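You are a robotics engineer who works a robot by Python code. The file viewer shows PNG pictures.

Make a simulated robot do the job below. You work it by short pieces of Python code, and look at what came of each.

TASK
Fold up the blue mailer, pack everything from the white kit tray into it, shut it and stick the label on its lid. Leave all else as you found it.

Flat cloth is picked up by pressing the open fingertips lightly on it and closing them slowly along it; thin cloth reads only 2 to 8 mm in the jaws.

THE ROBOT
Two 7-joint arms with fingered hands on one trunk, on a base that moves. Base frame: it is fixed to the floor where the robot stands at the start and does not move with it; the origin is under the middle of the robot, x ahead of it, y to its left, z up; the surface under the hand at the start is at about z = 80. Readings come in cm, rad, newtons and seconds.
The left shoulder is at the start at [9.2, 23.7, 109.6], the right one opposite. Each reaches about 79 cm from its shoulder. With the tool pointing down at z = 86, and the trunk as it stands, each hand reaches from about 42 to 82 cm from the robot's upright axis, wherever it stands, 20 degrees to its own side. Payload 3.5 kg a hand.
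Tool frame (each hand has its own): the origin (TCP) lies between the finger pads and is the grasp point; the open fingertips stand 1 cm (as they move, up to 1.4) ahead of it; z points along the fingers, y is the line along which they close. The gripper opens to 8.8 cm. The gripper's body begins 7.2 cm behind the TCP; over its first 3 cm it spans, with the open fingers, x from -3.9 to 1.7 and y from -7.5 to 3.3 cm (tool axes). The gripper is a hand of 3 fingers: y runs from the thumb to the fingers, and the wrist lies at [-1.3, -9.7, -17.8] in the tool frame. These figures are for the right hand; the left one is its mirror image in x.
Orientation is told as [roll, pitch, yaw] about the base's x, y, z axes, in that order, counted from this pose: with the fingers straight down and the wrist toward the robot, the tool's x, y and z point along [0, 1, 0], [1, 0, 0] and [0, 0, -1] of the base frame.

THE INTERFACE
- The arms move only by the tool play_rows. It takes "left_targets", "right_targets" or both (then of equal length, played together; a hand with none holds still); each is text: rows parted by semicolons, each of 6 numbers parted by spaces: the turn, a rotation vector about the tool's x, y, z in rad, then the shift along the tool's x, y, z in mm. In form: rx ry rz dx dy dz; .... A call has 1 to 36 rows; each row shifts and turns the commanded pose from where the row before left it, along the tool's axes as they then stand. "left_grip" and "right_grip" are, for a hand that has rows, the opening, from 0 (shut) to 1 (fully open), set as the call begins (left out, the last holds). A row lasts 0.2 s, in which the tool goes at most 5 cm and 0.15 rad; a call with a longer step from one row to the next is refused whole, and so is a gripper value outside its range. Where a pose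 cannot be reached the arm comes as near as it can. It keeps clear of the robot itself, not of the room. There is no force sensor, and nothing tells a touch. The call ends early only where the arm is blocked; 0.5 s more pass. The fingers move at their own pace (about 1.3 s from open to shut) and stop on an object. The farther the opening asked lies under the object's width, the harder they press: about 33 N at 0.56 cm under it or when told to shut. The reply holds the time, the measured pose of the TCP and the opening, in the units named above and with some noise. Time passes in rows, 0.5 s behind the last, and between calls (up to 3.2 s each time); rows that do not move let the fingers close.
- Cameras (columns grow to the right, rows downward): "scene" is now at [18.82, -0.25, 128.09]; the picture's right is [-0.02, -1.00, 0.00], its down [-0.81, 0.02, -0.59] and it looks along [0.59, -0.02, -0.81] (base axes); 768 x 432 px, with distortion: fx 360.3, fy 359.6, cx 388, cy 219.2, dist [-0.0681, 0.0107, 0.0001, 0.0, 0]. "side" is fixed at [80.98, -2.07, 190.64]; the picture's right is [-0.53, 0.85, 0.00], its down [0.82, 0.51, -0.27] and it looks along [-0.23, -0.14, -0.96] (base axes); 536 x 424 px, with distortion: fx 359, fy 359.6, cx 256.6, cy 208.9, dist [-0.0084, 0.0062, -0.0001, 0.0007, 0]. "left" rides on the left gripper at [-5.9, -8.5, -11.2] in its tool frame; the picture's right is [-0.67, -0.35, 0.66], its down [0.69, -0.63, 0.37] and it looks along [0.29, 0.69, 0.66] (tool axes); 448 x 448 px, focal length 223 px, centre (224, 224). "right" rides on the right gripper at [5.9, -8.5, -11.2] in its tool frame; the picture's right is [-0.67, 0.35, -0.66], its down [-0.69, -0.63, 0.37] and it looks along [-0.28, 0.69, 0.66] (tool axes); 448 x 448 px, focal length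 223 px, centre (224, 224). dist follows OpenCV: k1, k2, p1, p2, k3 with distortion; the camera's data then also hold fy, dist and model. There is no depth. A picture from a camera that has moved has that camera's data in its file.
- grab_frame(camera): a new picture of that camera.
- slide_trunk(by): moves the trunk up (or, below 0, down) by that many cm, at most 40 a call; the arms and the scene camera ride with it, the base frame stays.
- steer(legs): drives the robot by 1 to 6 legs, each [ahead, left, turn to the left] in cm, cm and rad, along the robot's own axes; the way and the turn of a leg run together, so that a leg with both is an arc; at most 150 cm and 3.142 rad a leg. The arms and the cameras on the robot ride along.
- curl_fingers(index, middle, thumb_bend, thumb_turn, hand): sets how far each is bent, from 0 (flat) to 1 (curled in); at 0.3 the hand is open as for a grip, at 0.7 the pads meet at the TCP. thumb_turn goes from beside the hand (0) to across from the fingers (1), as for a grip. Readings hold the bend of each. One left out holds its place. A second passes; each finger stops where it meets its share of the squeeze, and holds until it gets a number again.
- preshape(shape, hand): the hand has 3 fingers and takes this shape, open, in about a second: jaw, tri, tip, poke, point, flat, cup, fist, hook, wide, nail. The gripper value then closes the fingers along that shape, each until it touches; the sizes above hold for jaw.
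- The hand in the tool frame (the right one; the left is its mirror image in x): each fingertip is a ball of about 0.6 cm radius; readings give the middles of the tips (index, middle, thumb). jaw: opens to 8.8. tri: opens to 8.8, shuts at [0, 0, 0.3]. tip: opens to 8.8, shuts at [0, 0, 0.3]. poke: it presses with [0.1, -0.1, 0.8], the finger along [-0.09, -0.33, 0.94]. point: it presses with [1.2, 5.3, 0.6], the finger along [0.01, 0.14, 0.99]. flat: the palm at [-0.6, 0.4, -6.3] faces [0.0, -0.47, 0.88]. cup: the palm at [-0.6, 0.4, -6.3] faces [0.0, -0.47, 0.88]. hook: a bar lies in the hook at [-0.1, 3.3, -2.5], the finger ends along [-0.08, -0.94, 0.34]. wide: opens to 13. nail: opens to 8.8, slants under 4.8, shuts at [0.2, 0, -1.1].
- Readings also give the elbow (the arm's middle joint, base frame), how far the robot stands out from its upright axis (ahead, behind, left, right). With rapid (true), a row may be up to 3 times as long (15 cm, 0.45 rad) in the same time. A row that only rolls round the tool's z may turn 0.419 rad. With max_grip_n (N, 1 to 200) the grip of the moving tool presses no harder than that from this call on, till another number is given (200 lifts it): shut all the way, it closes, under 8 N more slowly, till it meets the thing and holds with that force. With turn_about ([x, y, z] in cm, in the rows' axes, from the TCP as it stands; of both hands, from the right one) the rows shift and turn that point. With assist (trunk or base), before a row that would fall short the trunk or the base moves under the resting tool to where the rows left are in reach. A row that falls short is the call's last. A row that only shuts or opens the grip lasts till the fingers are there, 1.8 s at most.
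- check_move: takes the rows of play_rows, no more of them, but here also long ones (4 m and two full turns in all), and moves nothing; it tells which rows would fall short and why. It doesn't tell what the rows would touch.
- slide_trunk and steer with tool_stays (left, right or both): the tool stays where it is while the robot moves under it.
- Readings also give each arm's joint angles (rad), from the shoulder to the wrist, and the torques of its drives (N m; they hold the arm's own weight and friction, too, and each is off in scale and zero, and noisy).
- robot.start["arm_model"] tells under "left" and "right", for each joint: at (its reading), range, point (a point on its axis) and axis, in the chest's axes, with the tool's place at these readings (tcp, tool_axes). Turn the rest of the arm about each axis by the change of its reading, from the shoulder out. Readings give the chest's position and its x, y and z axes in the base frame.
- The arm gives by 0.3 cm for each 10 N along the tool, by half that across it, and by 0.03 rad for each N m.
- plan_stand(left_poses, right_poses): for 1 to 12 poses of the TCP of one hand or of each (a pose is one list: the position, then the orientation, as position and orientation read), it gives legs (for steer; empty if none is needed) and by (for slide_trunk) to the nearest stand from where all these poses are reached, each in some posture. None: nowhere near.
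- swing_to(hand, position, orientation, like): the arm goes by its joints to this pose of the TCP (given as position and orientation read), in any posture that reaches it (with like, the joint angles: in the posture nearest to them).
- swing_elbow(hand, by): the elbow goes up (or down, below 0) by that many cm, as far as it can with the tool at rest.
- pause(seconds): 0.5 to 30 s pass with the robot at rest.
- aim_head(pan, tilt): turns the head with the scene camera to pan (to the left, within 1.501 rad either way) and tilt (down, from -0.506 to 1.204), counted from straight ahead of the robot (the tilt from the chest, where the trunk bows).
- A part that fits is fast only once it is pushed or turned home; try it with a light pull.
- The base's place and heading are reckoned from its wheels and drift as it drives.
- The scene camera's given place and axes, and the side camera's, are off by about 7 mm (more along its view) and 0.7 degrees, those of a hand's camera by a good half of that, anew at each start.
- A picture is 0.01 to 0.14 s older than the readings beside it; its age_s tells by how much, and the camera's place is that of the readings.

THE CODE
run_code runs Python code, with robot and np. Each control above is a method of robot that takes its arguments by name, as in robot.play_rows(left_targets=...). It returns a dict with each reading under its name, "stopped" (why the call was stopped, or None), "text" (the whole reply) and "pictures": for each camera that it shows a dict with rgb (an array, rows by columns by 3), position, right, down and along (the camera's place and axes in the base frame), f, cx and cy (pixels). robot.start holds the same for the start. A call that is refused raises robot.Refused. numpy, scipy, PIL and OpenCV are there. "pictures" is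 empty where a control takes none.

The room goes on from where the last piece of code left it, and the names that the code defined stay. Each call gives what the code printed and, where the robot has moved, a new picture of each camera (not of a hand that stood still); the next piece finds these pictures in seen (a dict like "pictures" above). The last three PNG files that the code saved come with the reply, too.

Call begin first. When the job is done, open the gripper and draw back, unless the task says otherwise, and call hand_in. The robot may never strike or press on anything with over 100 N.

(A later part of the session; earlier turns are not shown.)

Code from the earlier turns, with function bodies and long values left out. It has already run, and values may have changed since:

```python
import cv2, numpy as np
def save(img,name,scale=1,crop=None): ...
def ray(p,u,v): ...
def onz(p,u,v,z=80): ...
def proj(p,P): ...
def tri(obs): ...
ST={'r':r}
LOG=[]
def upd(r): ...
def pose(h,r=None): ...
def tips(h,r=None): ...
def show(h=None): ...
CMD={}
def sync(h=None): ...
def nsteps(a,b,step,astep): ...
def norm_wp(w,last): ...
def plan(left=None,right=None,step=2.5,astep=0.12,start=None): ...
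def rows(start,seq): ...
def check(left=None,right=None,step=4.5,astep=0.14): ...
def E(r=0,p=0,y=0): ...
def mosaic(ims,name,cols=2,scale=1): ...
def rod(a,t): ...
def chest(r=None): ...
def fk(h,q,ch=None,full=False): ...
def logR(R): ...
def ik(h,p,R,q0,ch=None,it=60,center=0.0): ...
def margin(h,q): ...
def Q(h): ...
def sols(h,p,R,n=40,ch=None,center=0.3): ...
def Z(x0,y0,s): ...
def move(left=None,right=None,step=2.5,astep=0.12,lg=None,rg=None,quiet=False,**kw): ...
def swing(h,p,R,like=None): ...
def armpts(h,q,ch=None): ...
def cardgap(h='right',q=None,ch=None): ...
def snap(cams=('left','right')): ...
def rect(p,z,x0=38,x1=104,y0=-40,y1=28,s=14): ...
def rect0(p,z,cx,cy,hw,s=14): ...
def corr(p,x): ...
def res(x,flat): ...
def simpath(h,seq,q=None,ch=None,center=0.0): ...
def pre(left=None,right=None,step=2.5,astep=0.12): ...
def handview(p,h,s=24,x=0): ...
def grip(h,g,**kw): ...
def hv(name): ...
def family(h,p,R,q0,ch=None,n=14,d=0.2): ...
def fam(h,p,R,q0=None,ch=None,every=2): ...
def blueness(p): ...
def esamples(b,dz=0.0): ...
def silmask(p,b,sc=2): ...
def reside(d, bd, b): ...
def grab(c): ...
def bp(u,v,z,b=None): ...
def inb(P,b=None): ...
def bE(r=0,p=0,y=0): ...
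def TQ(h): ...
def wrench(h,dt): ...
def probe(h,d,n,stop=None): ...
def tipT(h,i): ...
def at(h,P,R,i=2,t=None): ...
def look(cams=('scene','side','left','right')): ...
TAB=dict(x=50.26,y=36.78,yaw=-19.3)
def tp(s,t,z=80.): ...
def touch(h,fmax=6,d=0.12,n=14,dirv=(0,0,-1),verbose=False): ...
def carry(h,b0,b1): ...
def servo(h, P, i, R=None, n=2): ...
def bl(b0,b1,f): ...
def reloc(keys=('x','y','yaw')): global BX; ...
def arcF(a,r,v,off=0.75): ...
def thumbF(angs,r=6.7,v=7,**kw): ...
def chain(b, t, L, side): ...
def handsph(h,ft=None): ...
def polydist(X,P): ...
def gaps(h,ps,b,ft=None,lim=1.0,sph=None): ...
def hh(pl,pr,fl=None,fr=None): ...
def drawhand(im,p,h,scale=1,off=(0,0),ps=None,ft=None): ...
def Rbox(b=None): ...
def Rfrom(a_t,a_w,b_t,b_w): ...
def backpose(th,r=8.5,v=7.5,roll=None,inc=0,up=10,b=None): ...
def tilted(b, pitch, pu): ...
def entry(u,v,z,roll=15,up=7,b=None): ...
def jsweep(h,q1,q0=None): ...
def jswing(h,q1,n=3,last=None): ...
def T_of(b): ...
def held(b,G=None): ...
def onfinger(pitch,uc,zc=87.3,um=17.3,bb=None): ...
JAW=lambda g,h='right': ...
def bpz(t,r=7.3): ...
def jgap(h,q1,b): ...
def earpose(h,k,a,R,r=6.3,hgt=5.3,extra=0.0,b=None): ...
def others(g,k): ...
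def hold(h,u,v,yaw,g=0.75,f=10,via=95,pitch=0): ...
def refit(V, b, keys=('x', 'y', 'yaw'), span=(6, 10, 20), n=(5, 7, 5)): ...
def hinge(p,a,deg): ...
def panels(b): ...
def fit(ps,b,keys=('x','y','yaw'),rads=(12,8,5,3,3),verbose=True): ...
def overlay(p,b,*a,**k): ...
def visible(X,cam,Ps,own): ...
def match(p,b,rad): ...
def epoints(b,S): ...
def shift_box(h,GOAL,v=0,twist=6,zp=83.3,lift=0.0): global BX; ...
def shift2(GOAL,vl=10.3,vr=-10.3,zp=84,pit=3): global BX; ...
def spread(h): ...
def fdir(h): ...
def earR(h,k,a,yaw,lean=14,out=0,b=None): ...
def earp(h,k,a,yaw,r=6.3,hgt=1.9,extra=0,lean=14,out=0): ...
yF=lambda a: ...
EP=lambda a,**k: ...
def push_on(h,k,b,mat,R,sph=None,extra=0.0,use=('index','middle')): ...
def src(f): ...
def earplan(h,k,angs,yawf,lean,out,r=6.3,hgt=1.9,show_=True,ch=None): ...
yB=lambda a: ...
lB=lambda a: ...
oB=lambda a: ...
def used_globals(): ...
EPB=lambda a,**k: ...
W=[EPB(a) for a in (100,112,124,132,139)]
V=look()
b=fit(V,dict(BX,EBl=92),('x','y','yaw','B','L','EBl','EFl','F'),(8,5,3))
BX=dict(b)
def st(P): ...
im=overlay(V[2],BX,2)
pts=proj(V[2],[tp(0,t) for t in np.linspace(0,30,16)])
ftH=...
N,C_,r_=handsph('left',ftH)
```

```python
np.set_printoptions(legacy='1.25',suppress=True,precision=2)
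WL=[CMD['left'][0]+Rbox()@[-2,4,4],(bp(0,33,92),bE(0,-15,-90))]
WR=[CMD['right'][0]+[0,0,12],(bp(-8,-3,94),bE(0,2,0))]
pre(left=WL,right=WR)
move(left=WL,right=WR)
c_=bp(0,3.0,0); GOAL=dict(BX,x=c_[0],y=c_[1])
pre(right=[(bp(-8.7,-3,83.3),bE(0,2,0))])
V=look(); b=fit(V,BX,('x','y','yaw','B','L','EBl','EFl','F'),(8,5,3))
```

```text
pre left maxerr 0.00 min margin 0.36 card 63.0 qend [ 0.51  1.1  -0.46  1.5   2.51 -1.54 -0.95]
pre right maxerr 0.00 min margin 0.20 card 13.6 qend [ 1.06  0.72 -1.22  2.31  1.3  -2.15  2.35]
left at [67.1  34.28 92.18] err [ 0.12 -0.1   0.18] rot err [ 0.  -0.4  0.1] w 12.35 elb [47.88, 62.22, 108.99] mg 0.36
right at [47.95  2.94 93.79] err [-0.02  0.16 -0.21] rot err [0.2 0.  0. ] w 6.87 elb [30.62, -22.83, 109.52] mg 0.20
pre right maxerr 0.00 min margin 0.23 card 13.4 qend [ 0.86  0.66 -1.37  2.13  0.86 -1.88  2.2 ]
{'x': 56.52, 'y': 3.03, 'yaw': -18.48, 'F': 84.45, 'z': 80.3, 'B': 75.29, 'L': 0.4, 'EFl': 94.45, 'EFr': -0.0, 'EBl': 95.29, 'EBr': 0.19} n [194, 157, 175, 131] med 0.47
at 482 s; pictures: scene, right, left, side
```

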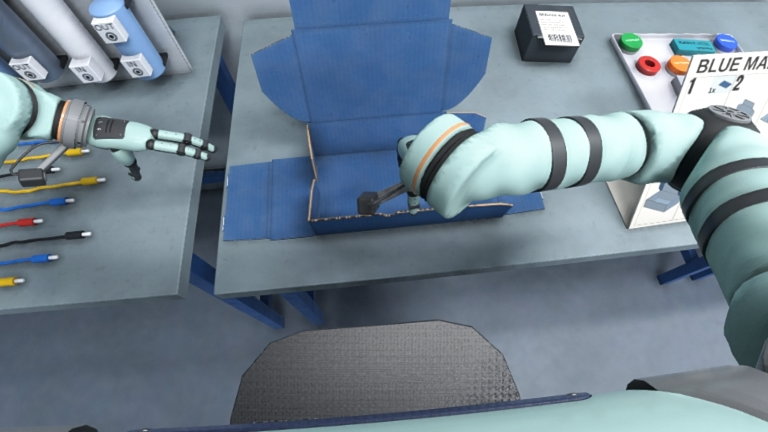

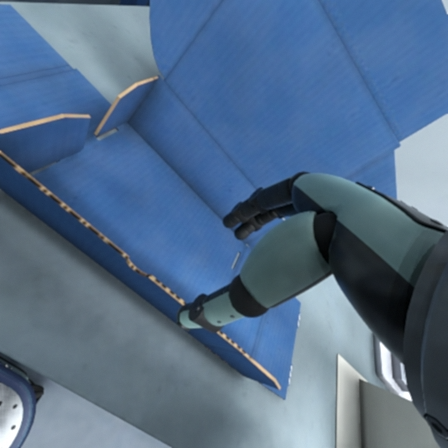

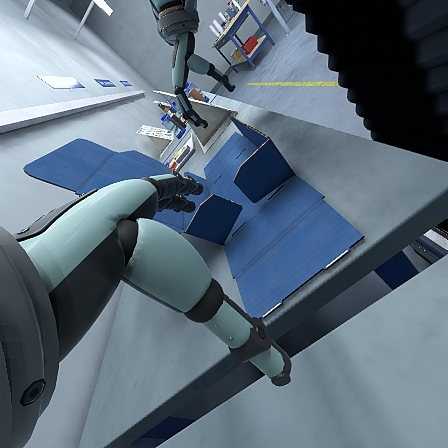

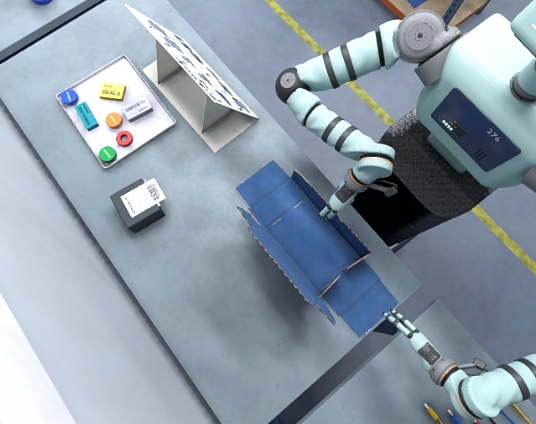

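```python
BX=dict(b)
def shift1(h,du,dv,v=-3,zp=83.6,f=20):
    global BX
    kw={'lg' if h=='left' else 'rg':0.4}
    uo=-8.45-(zp-80.3)*np.tan(np.radians(90-BX['F']))
    R=bE(0,2,0); move(**{h:[(bp(uo,v,92),R),(bp(uo,v,zp),R)]},**kw,quiet=True)
    grip(h,0.0,max_grip_n=f); print('w',ST['r'][h+'_gripper_width'])
    move(**{h:[CMD[h][0]+Rbox()@[du,dv,0]]},step=0.6,quiet=True)
    grip(h,0.45,max_grip_n=200)
    move(**{h:[CMD[h][0]+[0,0,9]]},quiet=True)
    c=bp(du,dv,0); V=look(); BX=fit(V,dict(BX,x=c[0],y=c[1]),('x','y','yaw','F','B','L'),(12,8,5,3)); return V
V=shift1('right',0,3.1)
for u,v in ((-7.75,29.1),(7.75,29.1),(0,0)): print(u,v,st(bp(u,v,80)))
save(overlay(V[2],BX,2),'h.png')
```

```text
w 0.09
{'x': 57.19, 'y': 5.96, 'yaw': -21.09, 'F': 87.7, 'z': 80.3, 'B': 76.21, 'L': 0.53, 'EFl': 94.45, 'EFr': -0.0, 'EBl': 95.29, 'EBr': 0.19} n [162, 153, 163, 135] med 0.54
-7.75 29.1 [-2.5  9.9]
7.75 29.1 [-2.  25.4]
0 0 [26.8 16.7]
at 490 s; pictures: scene, right, side, h.png
```

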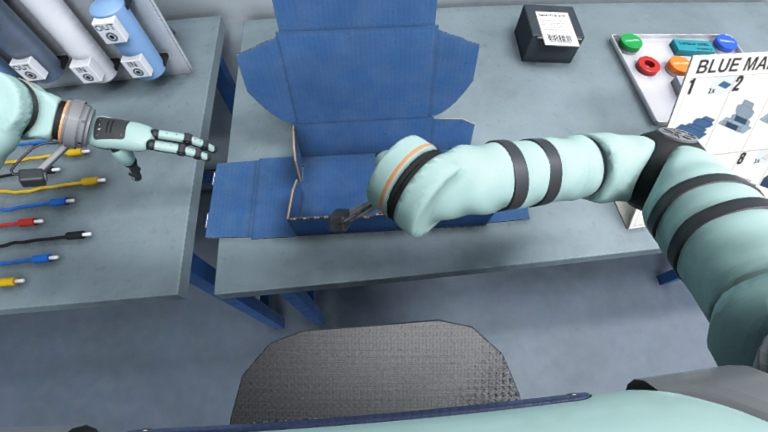

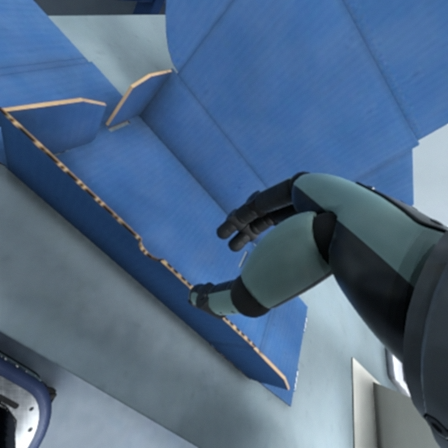

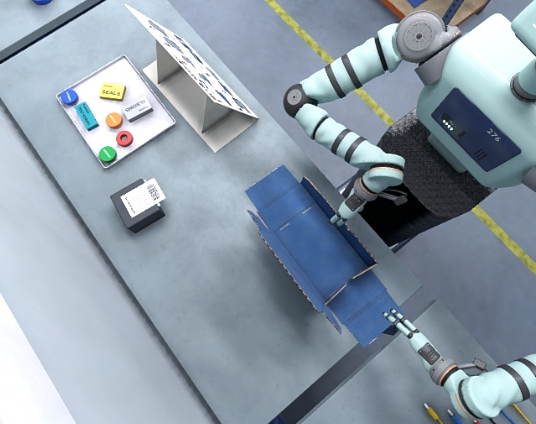

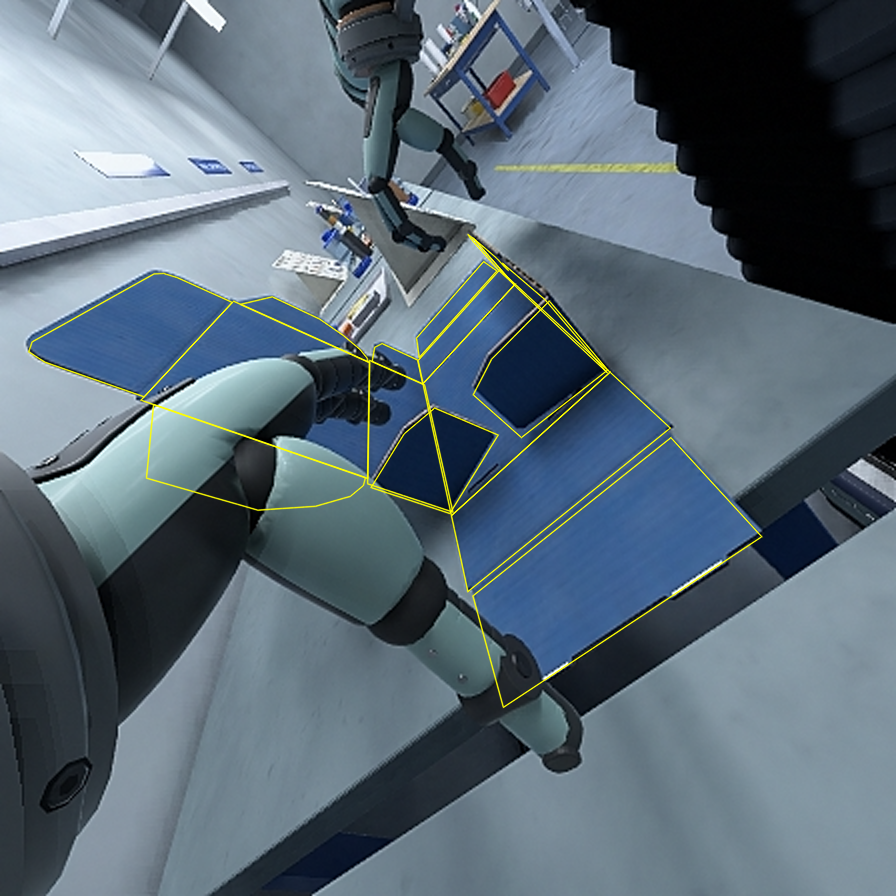

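```python
Rh=bE(0,0,70); WR=[(bp(-3,-6,95),bE(0,0,35)),(bp(-0.5,-6.5,95),Rh),(bp(-0.5,-6.5,81.6),Rh)]
pre(right=WR)
print([gaps('right',w,BX,JAW(.75),2.0) for w in WR])
move(right=WR[:2],rg=0.75,quiet=True)
hold('right',-0.5,-6.5,70,f=16)
def hookshape(h):
    upd(robot.preshape(shape='nail',hand=h)); grip(h,0.54); upd(robot.curl_fingers(index=0.0,middle=0.0,hand=h)); upd(robot.pause(seconds=0.5)); print(ST['r'][h+'_fingertips'],ST['r'][h+'_bend'])
hookshape('left')
show(); print(cardgap())
```

```text
pre right maxerr 0.00 min margin 0.26 card 13.4 qend [ 0.82  0.75 -1.11  1.69  1.39 -0.9   0.  ]
[{}, {}, {'index/floor': 0.7, 'indextip/floor': 0.3, 'middle/floor': 0.7, 'middletip/floor': 0.3, 'thumb/floor': 0.9, 'thumbtip/floor': 0.3, 'index/table': 1.1, 'indextip/table': 0.7, 'middle/table': 1.1, 'middletip/table': 0.8, 'thumb/table': 1.3, 'thumbtip/table': 0.8}]
hold gaps {}
right touch: cmd [54.39  0.08 80.52] tipz [80.9  80.99 80.91] F [-2.9 -2.4 20.5] steps 6
[[-1.01, 7.91, -1.79], [0.94, 5.73, -0.62], [-0.01, -3.14, -1.12]] [0.02, 0.25, 0.38, 1.0]
left pos [67.11 34.37 92.19] rpy [   0.3  -14.7 -108.5] w 9.58 fingers [0.02, 0.25, 0.38, 1.0] 
   q [0.511, 1.101, -0.459, 1.504, 2.505, -1.539, -0.948] elb [48.11, 62.22, 109.19] 
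   tips [[63.86, 27.87, 95.93], [66.29, 28.97, 94.25], [68.15, 37.52, 92.48]]
right pos [54.31  0.23 81.37] rpy [ 0.1  0.  49.2] w 6.42 jaw [0.44, 0.41, 0.41, 0.99] 
   q [0.826, 0.74, -1.11, 1.677, 1.388, -0.899, -0.003] elb [25.88, -23.97, 105.06] 
   tips [[56.11, 3.11, 80.98], [57.5, 2.48, 81.08], [52.04, -2.33, 81.06]]
t 503.1 base [15.92, 21.96, -0.36] chest [15.12, 22.15, 121.14]
13.944717665515622
at 503 s; pictures: scene, right, left, side
```

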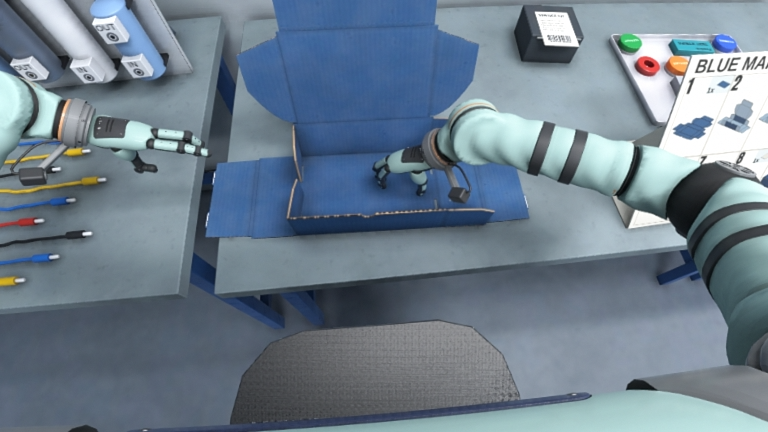

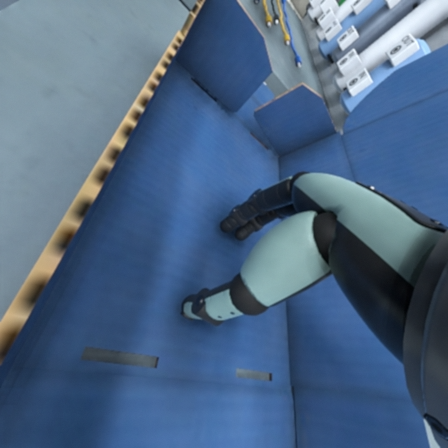

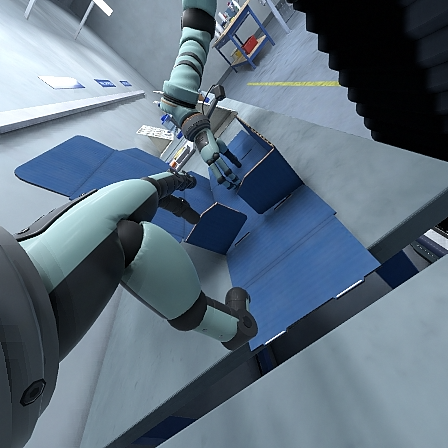

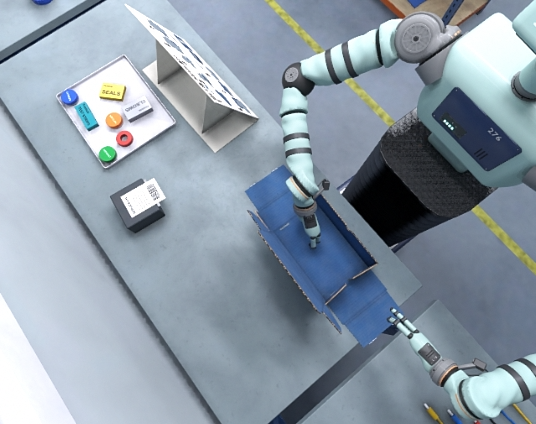

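```python
upd(robot.curl_fingers(index=0.0,middle=0.0,hand='left')); upd(robot.pause(seconds=1)); print(ST['r']['left_fingertips'],ST['r']['left_bend'])
V=look(); BX=fit(V,BX,('x','y','yaw','F','B','L','EBl','EFl'),(6,4,3))
def matp(k,b,u,v):
    T=panels(b)[1][k]; return T[:3,:3]@np.array([u,v,0])+T[:3,3]
def rest_on(h,k,b,P,R,i=1,past=1.3,dirv=None,dz=0.):
    # fingertip i goes 'past' beyond P along the fingers' horizontal direction; hand lowered until it touches panel k
    sp=handsph(h); f=R[:,1]*[1,1,0]; f/=np.linalg.norm(f); p=at(h,np.array(P)+f*past+[0,0,3],R,i)[0]
    for it in range(200):
        X=p+sp[1]@R.T; d=(polydist(X,panels(b)[0][k])-sp[2]).min()
        if d<0.02: break
        p=p-[0,0,max(0.02,d*0.7)]
    return (p+[0,0,dz],R)
Rp=bE(0,-28,-90)
WP=[]
for Bv in (76,80,84,88,90):
    bb=dict(BX,B=Bv); P=matp('EBl',bb,15.6,12.6+4.0); w=rest_on('left','EBl',bb,P,Rp); WP.append(w); print(Bv,inb(P),inb(w[0]),others(gaps('left',w,bb,lim=1.5),'EBl'))
pre(left=[WP[0][0]+[0,0,4]]+WP)
```

```text
[[-0.95, 8.05, -2.06], [0.87, 8.95, -1.63], [-0.01, -3.14, -1.12]] [0.0, 0.0, 0.38, 1.0]
{'x': 57.19, 'y': 6.05, 'yaw': -21.1, 'F': 87.51, 'z': 80.3, 'B': 75.63, 'L': 1.23, 'EFl': 94.88, 'EFr': -0.0, 'EBl': 95.46, 'EBr': 0.19} n [190, 148, 164, 88] med 0.5
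76 [ 6.32 12.22 88.2 ] [ 5.45 18.06 83.33] {}
80 [ 5.77 12.22 88.03] [ 4.9  18.06 83.04] {}
84 [ 5.24 12.22 87.83] [ 4.37 18.06 82.72] {'thumbtip/Sl': 1.3, 'thumb/Il': 1.3, 'thumbtip/Il': 1.2}
88 [ 4.72 12.22 87.58] [ 3.85 18.06 82.37] {'thumb/Sl': 1.3, 'thumbtip/Sl': 0.9, 'thumb/Il': 0.9, 'thumbtip/Il': 0.9, 'thumb/table': 1.4, 'thumbtip/table': 1.3}
90 [ 4.47 12.22 87.45] [ 3.6  18.06 82.17] {'thumb/Sl': 1.1, 'thumbtip/Sl': 0.8, 'thumb/Il': 0.8, 'thumbtip/Il': 0.7, 'thumb/table': 1.2, 'thumbtip/table': 1.1}
pre left maxerr 0.01 min margin 0.38 card 63.5 qend [ 0.64  0.63 -0.53  1.02  2.46 -1.54 -1.23]
at 505 s; pictures: scene, side
```

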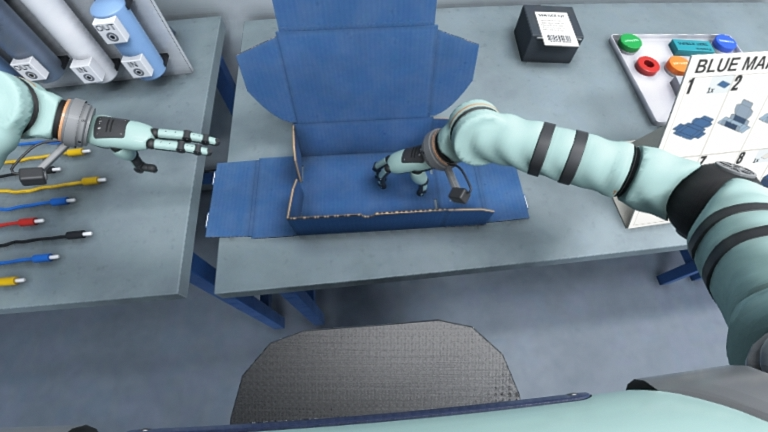

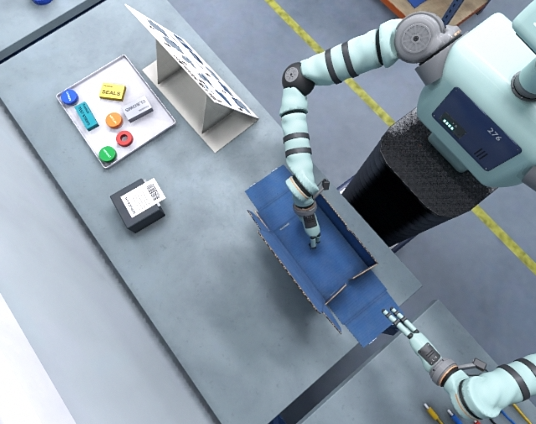

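```python
move(left=[(WP[0][0]+Rbox()@[-1,3,5],Rp),(WP[0][0]+[0,0,1.5],Rp)])
t0=TQ('left')
move(left=WP[:4],step=0.4)
print('F',wrench('left',TQ('left')-t0))
V=look(); b=fit(V,dict(BX,B=85),('B','L','EBl'),(12,8,5,3))
mosaic([overlay(V[2],b,1.5),overlay(V[3],b,1.5)],'h.png')
```

```text
left at [68.8  20.79 85.1 ] err [ 0.03 -0.14  0.27] rot err [ 0.1 -0.  -0.2] w 9.77 elb [51.58, 49.56, 102.96] mg 0.38
left at [67.42 21.43 82.53] err [ 0.14 -0.08  0.16] rot err [ 0.1 -0.  -0.2] w 9.69 elb [50.52, 49.65, 101.57] mg 0.41
F [-0.9   1.62  2.06]
{'x': 57.19, 'y': 6.05, 'yaw': -21.1, 'F': 87.51, 'z': 80.3, 'B': 81.67, 'L': 4.73, 'EFl': 94.88, 'EFr': -0.0, 'EBl': 91.49, 'EBr': 0.19} n [190, 284, 101, 82] med 0.52
at 510 s; pictures: scene, left, side, h.png
```

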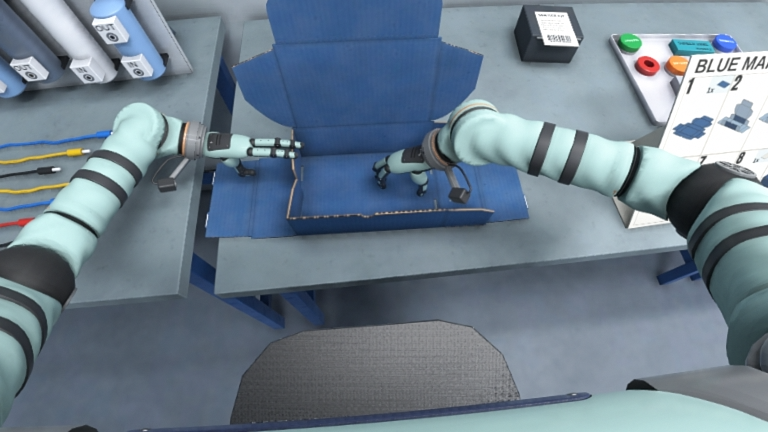

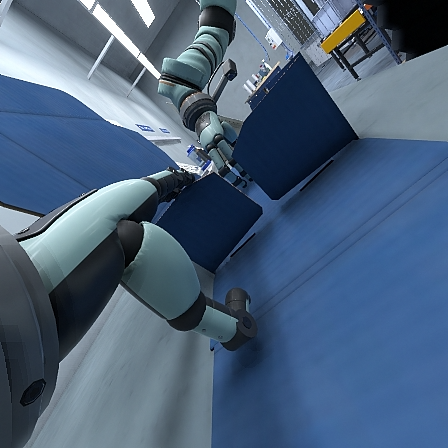

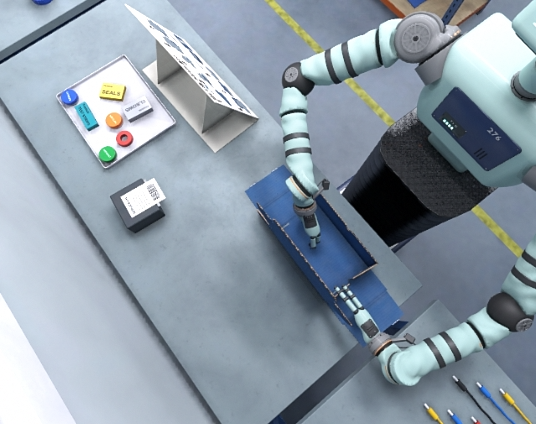

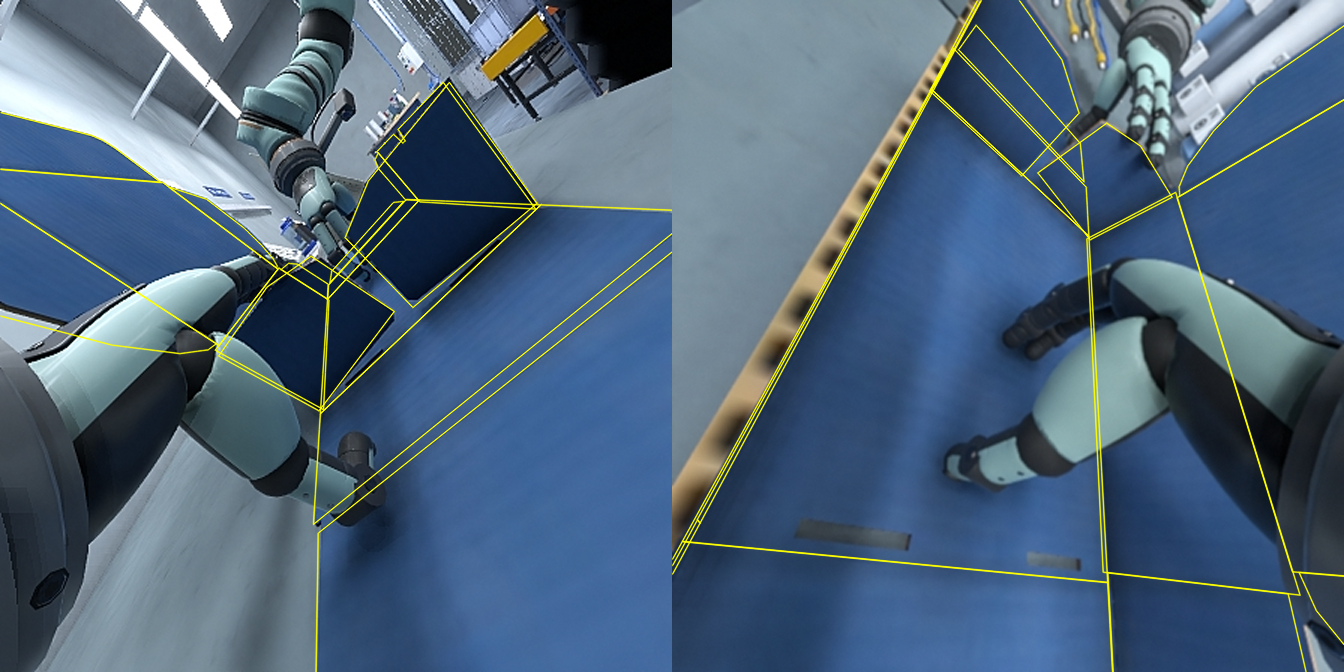

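```python
move(left=[WP[4][0]-[0,0,0.15]],step=0.3,quiet=True)
move(left=[CMD['left'][0]+[0,0,3]],step=0.6,quiet=True)
Rk=bE(0,-18,-90)
w1=at('left',bp(0,29.1+1.25,83.5),Rk)
move(left=[CMD['left'][0]+Rbox()@[-2,5,1],w1])
V=look(); b=fit(V,dict(BX,B=84,L=2),('x','y','yaw','B','L','EBl','F'),(8,5,3))
im=overlay(V[2],b,2); drawhand(im,V[2],'left',2); save(im,'h.png')
print(st(tips('left')[2]))
```

```text
left at [67.06 31.08 83.56] err [ 0.14 -0.17  0.15] rot err [ 0.2 -0.2  0.2] w 9.75 elb [48.71, 57.4, 104.17] mg 0.44
{'x': 57.21, 'y': 6.09, 'yaw': -21.1, 'F': 87.47, 'z': 80.3, 'B': 86.4, 'L': 3.05, 'EFl': 94.88, 'EFr': -0.0, 'EBl': 90.1, 'EBr': 0.19} n [183, 251, 146, 82] med 0.51
[-3.5 17.8]
at 514 s; pictures: scene, left, side, h.png
```

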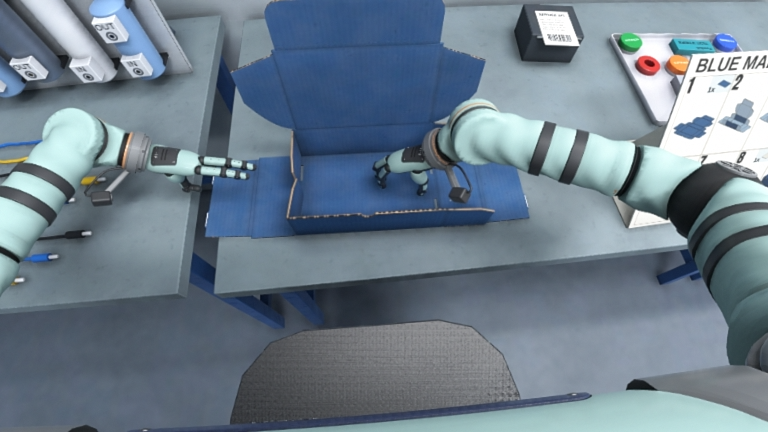

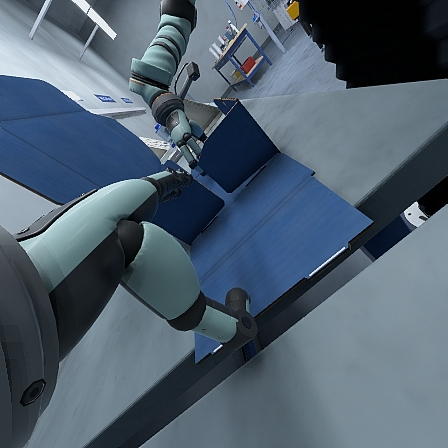

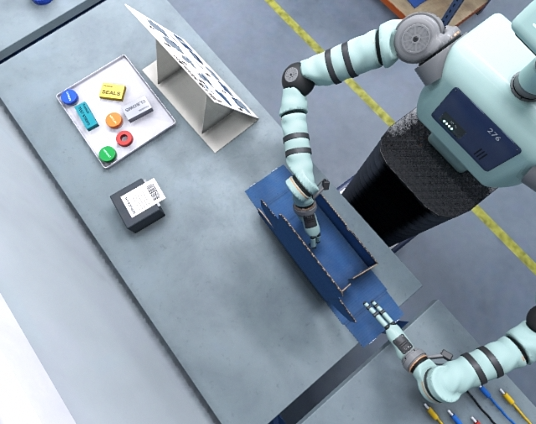

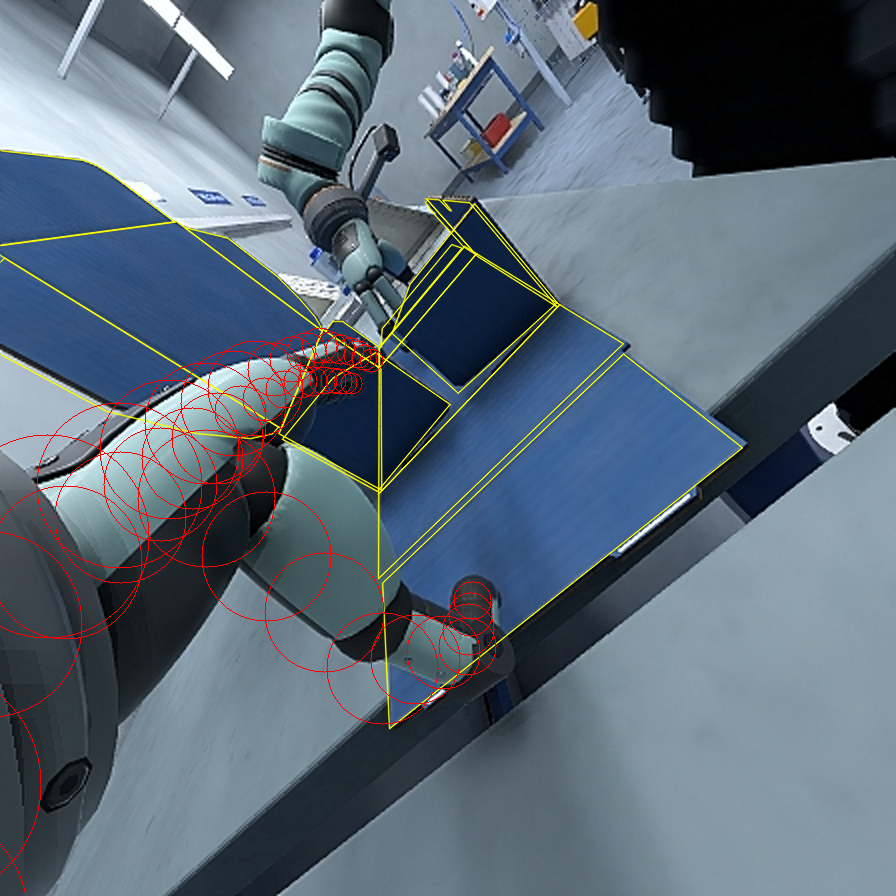

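```python
BX=dict(b)
z2=Z(0,0,2)
print('left table',[st(onz(V[2],*z2(*uv),80)) for uv in ((894,427),(700,583),(560,697),(322,894))])
print('own table',[st(onz(V[2],*z2(*uv),80)) for uv in ((894,252),(710,417),(385,693),(165,894))])
print('flap end',[st(onz(V[2],*z2(*uv),80.3)) for uv in ((745,447),(560,597),(390,728))])
o,d=ray(V[2],*z2(492,660)); p,R=pose('left'); ot=R.T@(o-p); dt=R.T@d; s_=(0-ot[0])/dt[0]; kn=ot+s_*dt; print('knuckle tool',kn,'world',st(p+R@kn),(p+R@kn)[2],tips('left')[2])
save(V[2],'h.png',6,crop=(180,260,300,370))
```

```text
left table [array([-4.6,  7.6]), array([-4.7, 13.2]), array([-4.9, 18.3]), array([-5.4, 29.8])]
own table [array([-0.5,  3. ]), array([-0.6,  9.5]), array([-0.2, 26.1]), array([-0.6, 44.4])]
flap end [array([-2.6,  9.8]), array([-2.5, 16.8]), array([-2.1, 25.5])]
knuckle tool [ 0.   -4.89 -1.39] world [-5.3 17.9] 83.39219362699451 [68.24 34.2  83.67]
at 514 s; pictures: h.png
```

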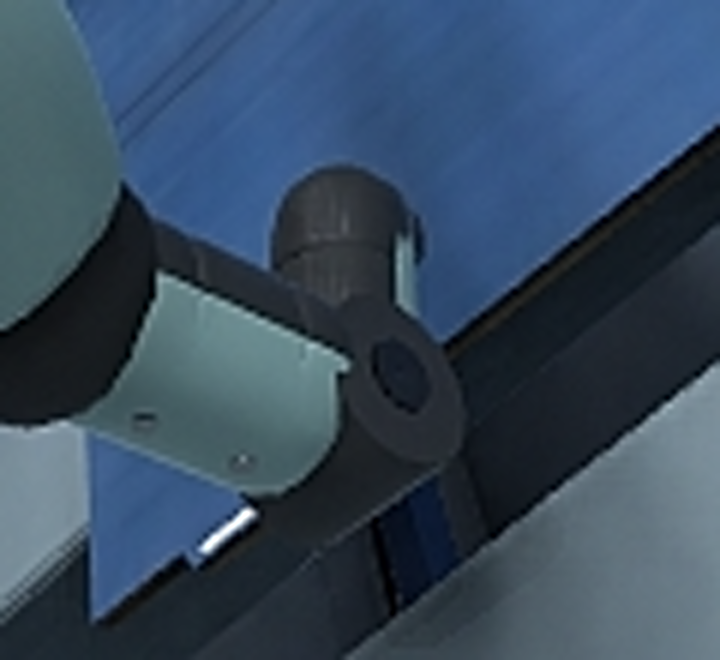

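```python
X,e=tri([(V[0],177.2,291.0),(V[1],437.6,299.3)]); print(X,e,st(X))
X,e=tri([(V[0],214.0,293.3),(V[1],421.8,285.0)]); print(X,e,st(X))
for zz in (80,81,82,83):
    print(zz,'left cam',[st(onz(V[2],*z2(*uv),zz)) for uv in ((894,427),(560,697),(322,894))],'scene',[st(onz(V[0],*uv,zz)) for uv in ((177.2,291),(200,100))],'side',st(onz(V[1],437.6,299.3,zz)))
save(V[0],'s.png',6,crop=(140,130,260,310))
```

```text
[51.8  42.06 82.19] [0.036673131440379106, 0.03667313144037526] [-5.5 -0.3]
[49.87 37.25 79.86] [0.035316731474288265, 0.035316731474272986] [-0.3 -0.5]
80 left cam [array([-4.6,  7.6]), array([-4.9, 18.3]), array([-5.4, 29.8])] scene [array([-6.7,  0.4]), array([-8.2, 43.1])] side [-6.1 -1.2]
81 left cam [array([-5.2,  8. ]), array([-5.5, 17.8]), array([-5.9, 28.3])] scene [array([-6.1,  0.1]), array([-7.6, 42.1])] side [-5.9 -0.8]
82 left cam [array([-5.9,  8.4]), array([-6.1, 17.2]), array([-6.5, 26.7])] scene [array([-5.6, -0.2]), array([-7. , 41.1])] side [-5.6 -0.4]
83 left cam [array([-6.5,  8.7]), array([-6.8, 16.7]), array([-7.1, 25.2])] scene [array([-5. , -0.5]), array([-6.4, 40. ])] side [-5.3  0. ]
at 514 s; pictures: s.png
```

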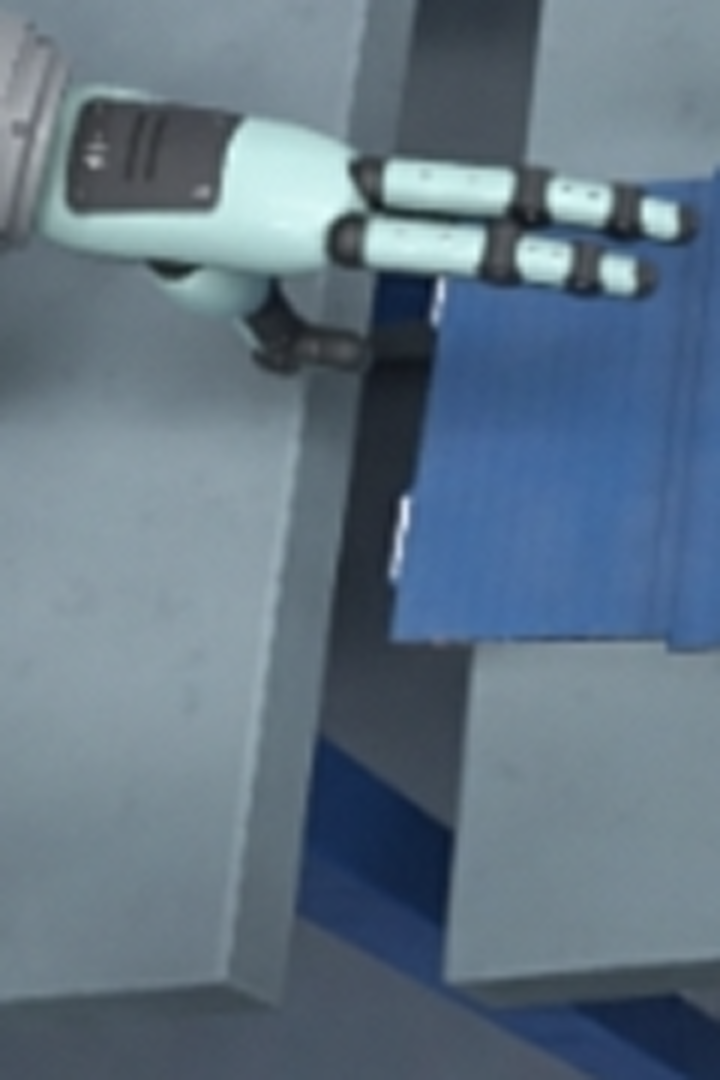

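```python
Rk=bE(0,-18,0)
u0=-9.3; v0=28.2
print(st(bp(u0,v0,80)),st(bp(-6.45,v0,80)))
WL=[CMD['left'][0]+[0,0,7],at('left',bp(u0,v0,90),Rk),at('left',bp(u0,v0,82.5),Rk)]
pre(left=WL)
P=plan(left=WL,step=1)['left']; o={}; zmin=99
sp=handsph('left')
for w in P:
    for k,v in gaps('left',w,BX,lim=2.5,sph=sp).items(): o[k]=min(o.get(k,9),v)
    X=w[0]+sp[1]@w[1].T; S_=inb(X,TAB); m=S_[:,1]+sp[2]>6.0
    if m.any(): zmin=min(zmin,(X[m,2]-sp[2][m]).min())
print(o,zmin)
```

```text
[-1.8  8.3] [-1.7 11.1]
pre left maxerr 0.00 min margin 0.14 card 67.8 qend [-0.22  0.59 -0.24  2.16  0.26 -0.96  0.85]
{'thumb/Il': 2.5, 'thumbtip/Il': 2.0, 'thumb/table': 2.1, 'thumbtip/table': 2.0} 84.46337382502178
at 514 s; pictures: none, as the robot has not moved
```

```python
check(left=WL)
move(left=WL,step=2,astep=0.1)
V=look()
im=overlay(V[2],BX,2); drawhand(im,V[2],'left',2)
for t_ in (0,5,10,15,20):
    for s_,z_ in ((-0.5,80),(-6.1,82.1)): cv2.circle(im,tuple(((proj(V[2],tp(s_,t_,z_))[0]+.5)*2).astype(int)),4,(255,0,255),-1)
save(im,'h.png'); show('left')
```

```text
every row is in reach
left fingertips at the last pose, as now bent (base frame): [[68.1, 31.1, 87.0], [69.6, 32.4, 86.8], [58.8, 35.7, 82.6]]
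left at [61.7  34.45 82.5 ] err [-0.1  -0.1   0.09] rot err [-0.1 -0.2 -0.1] w 9.75 elb [27.05, 59.68, 95.22] mg 0.35
left pos [61.7  34.45 82.5 ] rpy [  0.  -18.2 -21.2] w 9.75 fingers [0.0, 0.0, 0.38, 1.0] 
   q [-0.223, 0.559, -0.216, 2.161, 0.278, -0.955, 0.794] elb [27.05, 59.68, 95.22] 
   tips [[67.95, 31.13, 87.0], [69.44, 32.38, 86.83], [58.59, 35.65, 82.58]]
t 518.9 base [15.92, 21.96, -0.36] chest [15.1, 22.06, 120.98]
at 519 s; pictures: scene, left, side, h.png
```

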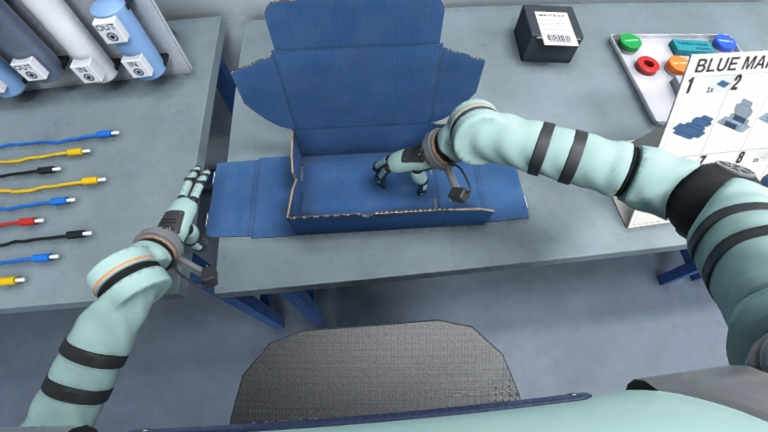

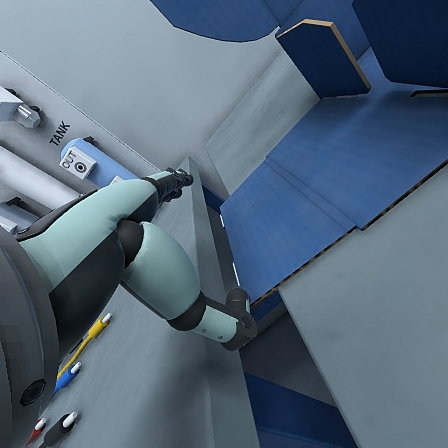

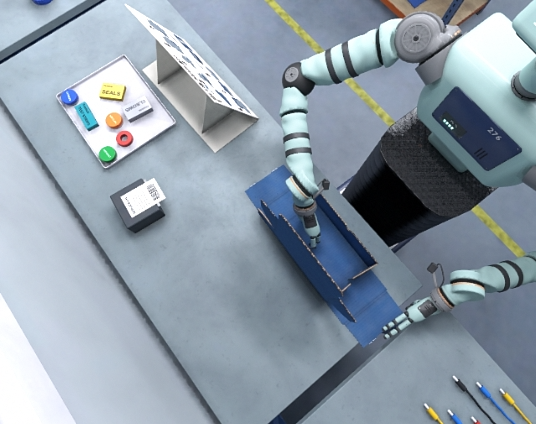

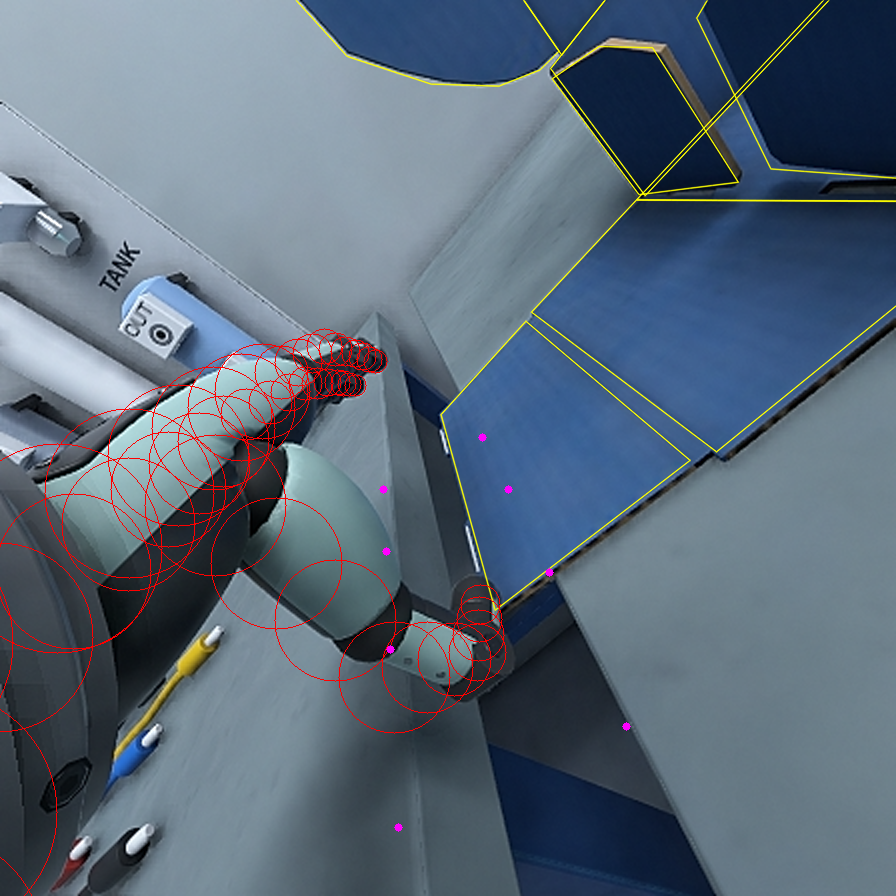

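```python
v0=28.1
t0=TQ('left')
servo('left',bp(-9.3,v0,79.15),2,Rk); print(inb(tips('left')[2]),st(tips('left')[2]),wrench('left',TQ('left')-t0))
move(left=[CMD['left'][0]+Rbox()@[2.75,0,0]],step=0.7,quiet=True); print(inb(tips('left')[2]),st(tips('left')[2]),wrench('left',TQ('left')-t0))
V=look(); save(V[2],'h0.png',2)
move(left=[CMD['left'][0]+Rbox()@[0,0,1.6],CMD['left'][0]+Rbox()@[0,-0.4,3.0]],step=0.6,quiet=True); print(inb(tips('left')[2]),wrench('left',TQ('left')-t0))
V=look(); b=fit(V,dict(BX,Sl=9),('x','y','yaw','Sl','Il'),(8,5,3)); save(overlay(V[2],b,2),'h.png')
```

```text
[-9.28 28.16 79.07] [-1.8  8.3] [0.91 0.01 0.13]
[-6.43 28.25 79.  ] [-1.8 11.2] [-5.4   3.05  2.3 ]
[-6.61 27.72 81.98] [-6.19  4.1   2.34]
{'x': 57.31, 'y': 5.97, 'yaw': -21.87, 'F': 87.47, 'z': 80.3, 'B': 86.4, 'Sl': 5.7, 'L': 3.05, 'EFl': 94.88, 'EFr': -0.0, 'EBl': 90.1, 'EBr': 0.19, 'Il': 12.09} n [192, 245, 53, 82] med 0.61
at 523 s; pictures: scene, left, side, h0.png, h.png
```

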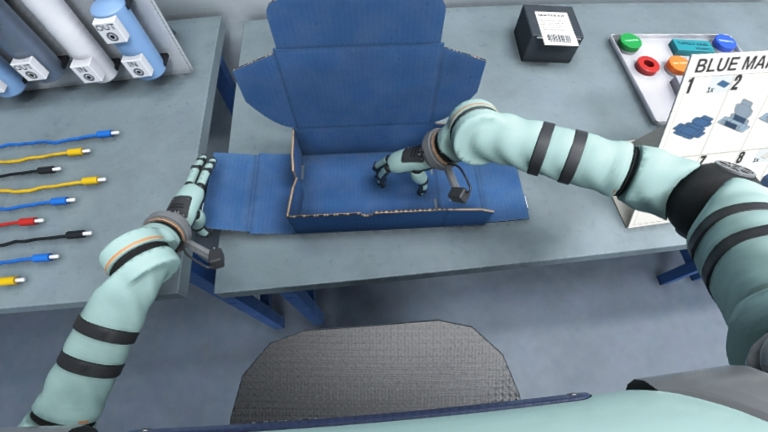

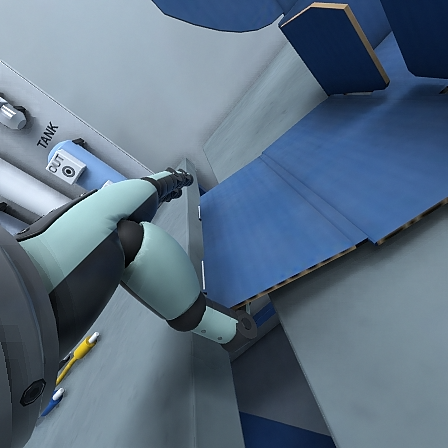

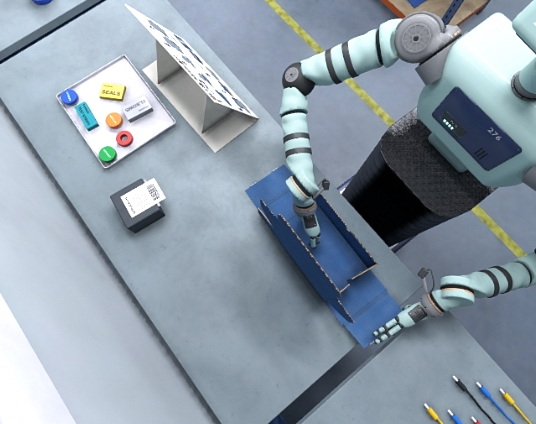

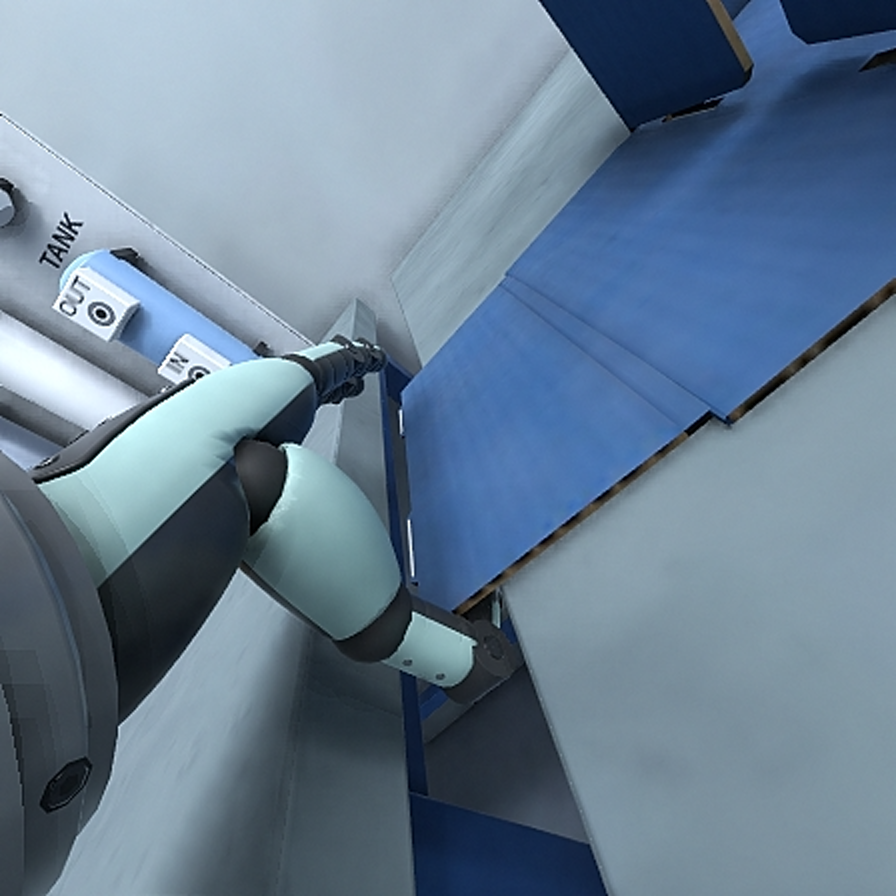

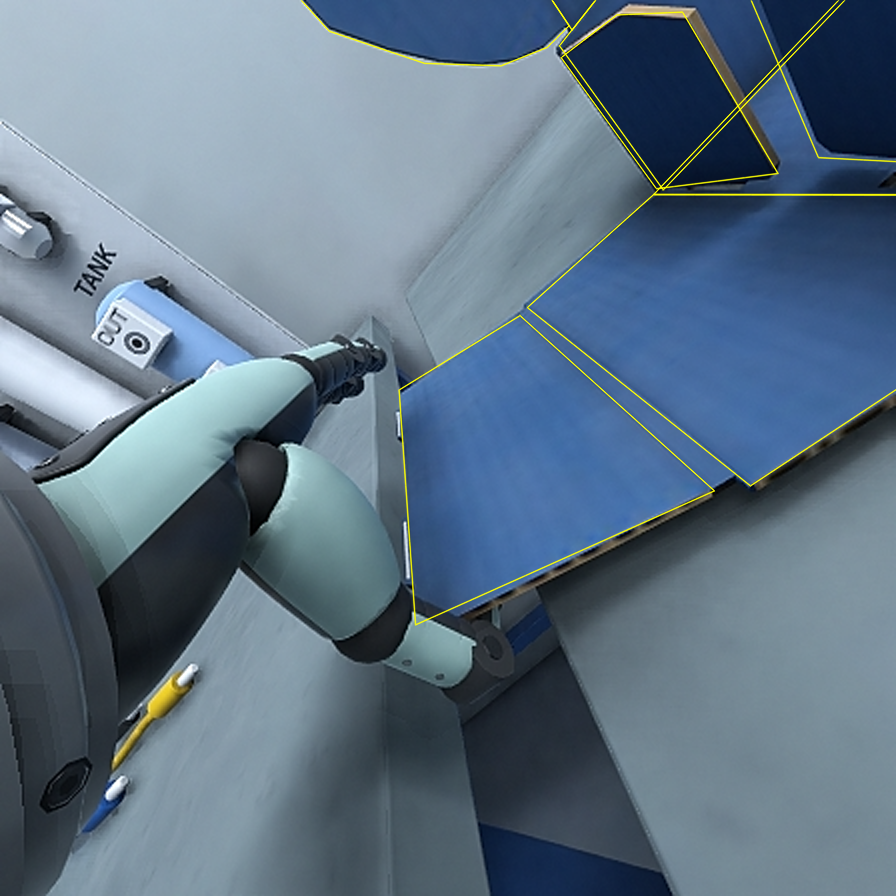

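```python
BX=dict(b)
def under(h,k,b,mu,mv,R,off=0.75,i=2):
    T=panels(b)[1][k]; return at(h,T[:3,:3]@np.array([mu,mv,-off])+T[:3,3],R,i)
WL=[under('left','Il',dict(BX,Sl=s_,Il=i_),-6.7,mv,Rk) for s_,i_,mv in ((10,14,27.2),(16,18,26.8),(25,22,26.8),(35,25,26.8),(45,27,26.8))]
for w in WL: print(inb(w[0]))
pre(left=WL)
move(left=WL,step=0.8)
V=look(); b=fit(V,dict(BX,Sl=45,Il=27),('x','y','yaw','Sl','Il'),(16,10,6,3)); mosaic([overlay(V[2],b,1.5),overlay(V[3],b,1.5)],'h.png')
```

```text
[-3.37 26.92 83.39]
[-3.37 26.01 84.98]
[-3.37 24.86 87.26]
[-3.37 23.23 89.39]
[-3.37 21.31 91.11]
pre left maxerr 0.00 min margin 0.18 card 61.1 qend [ 0.01  0.38 -0.27  2.33  0.4  -1.5   0.9 ]
left at [62.18 27.08 91.21] err [0.06 0.08 0.1 ] rot err [ 0.  -0.4 -0.1] w 9.81 elb [31.54, 53.07, 92.93] mg 0.18
{'x': 57.36, 'y': 5.86, 'yaw': -22.24, 'F': 87.47, 'z': 80.3, 'B': 86.4, 'Sl': 48.6, 'L': 3.05, 'EFl': 94.88, 'EFr': -0.0, 'EBl': 90.1, 'EBr': 0.19, 'Il': 16.09} n [189, 251, 77, 87] med 0.62
at 527 s; pictures: scene, left, side, h.png
```

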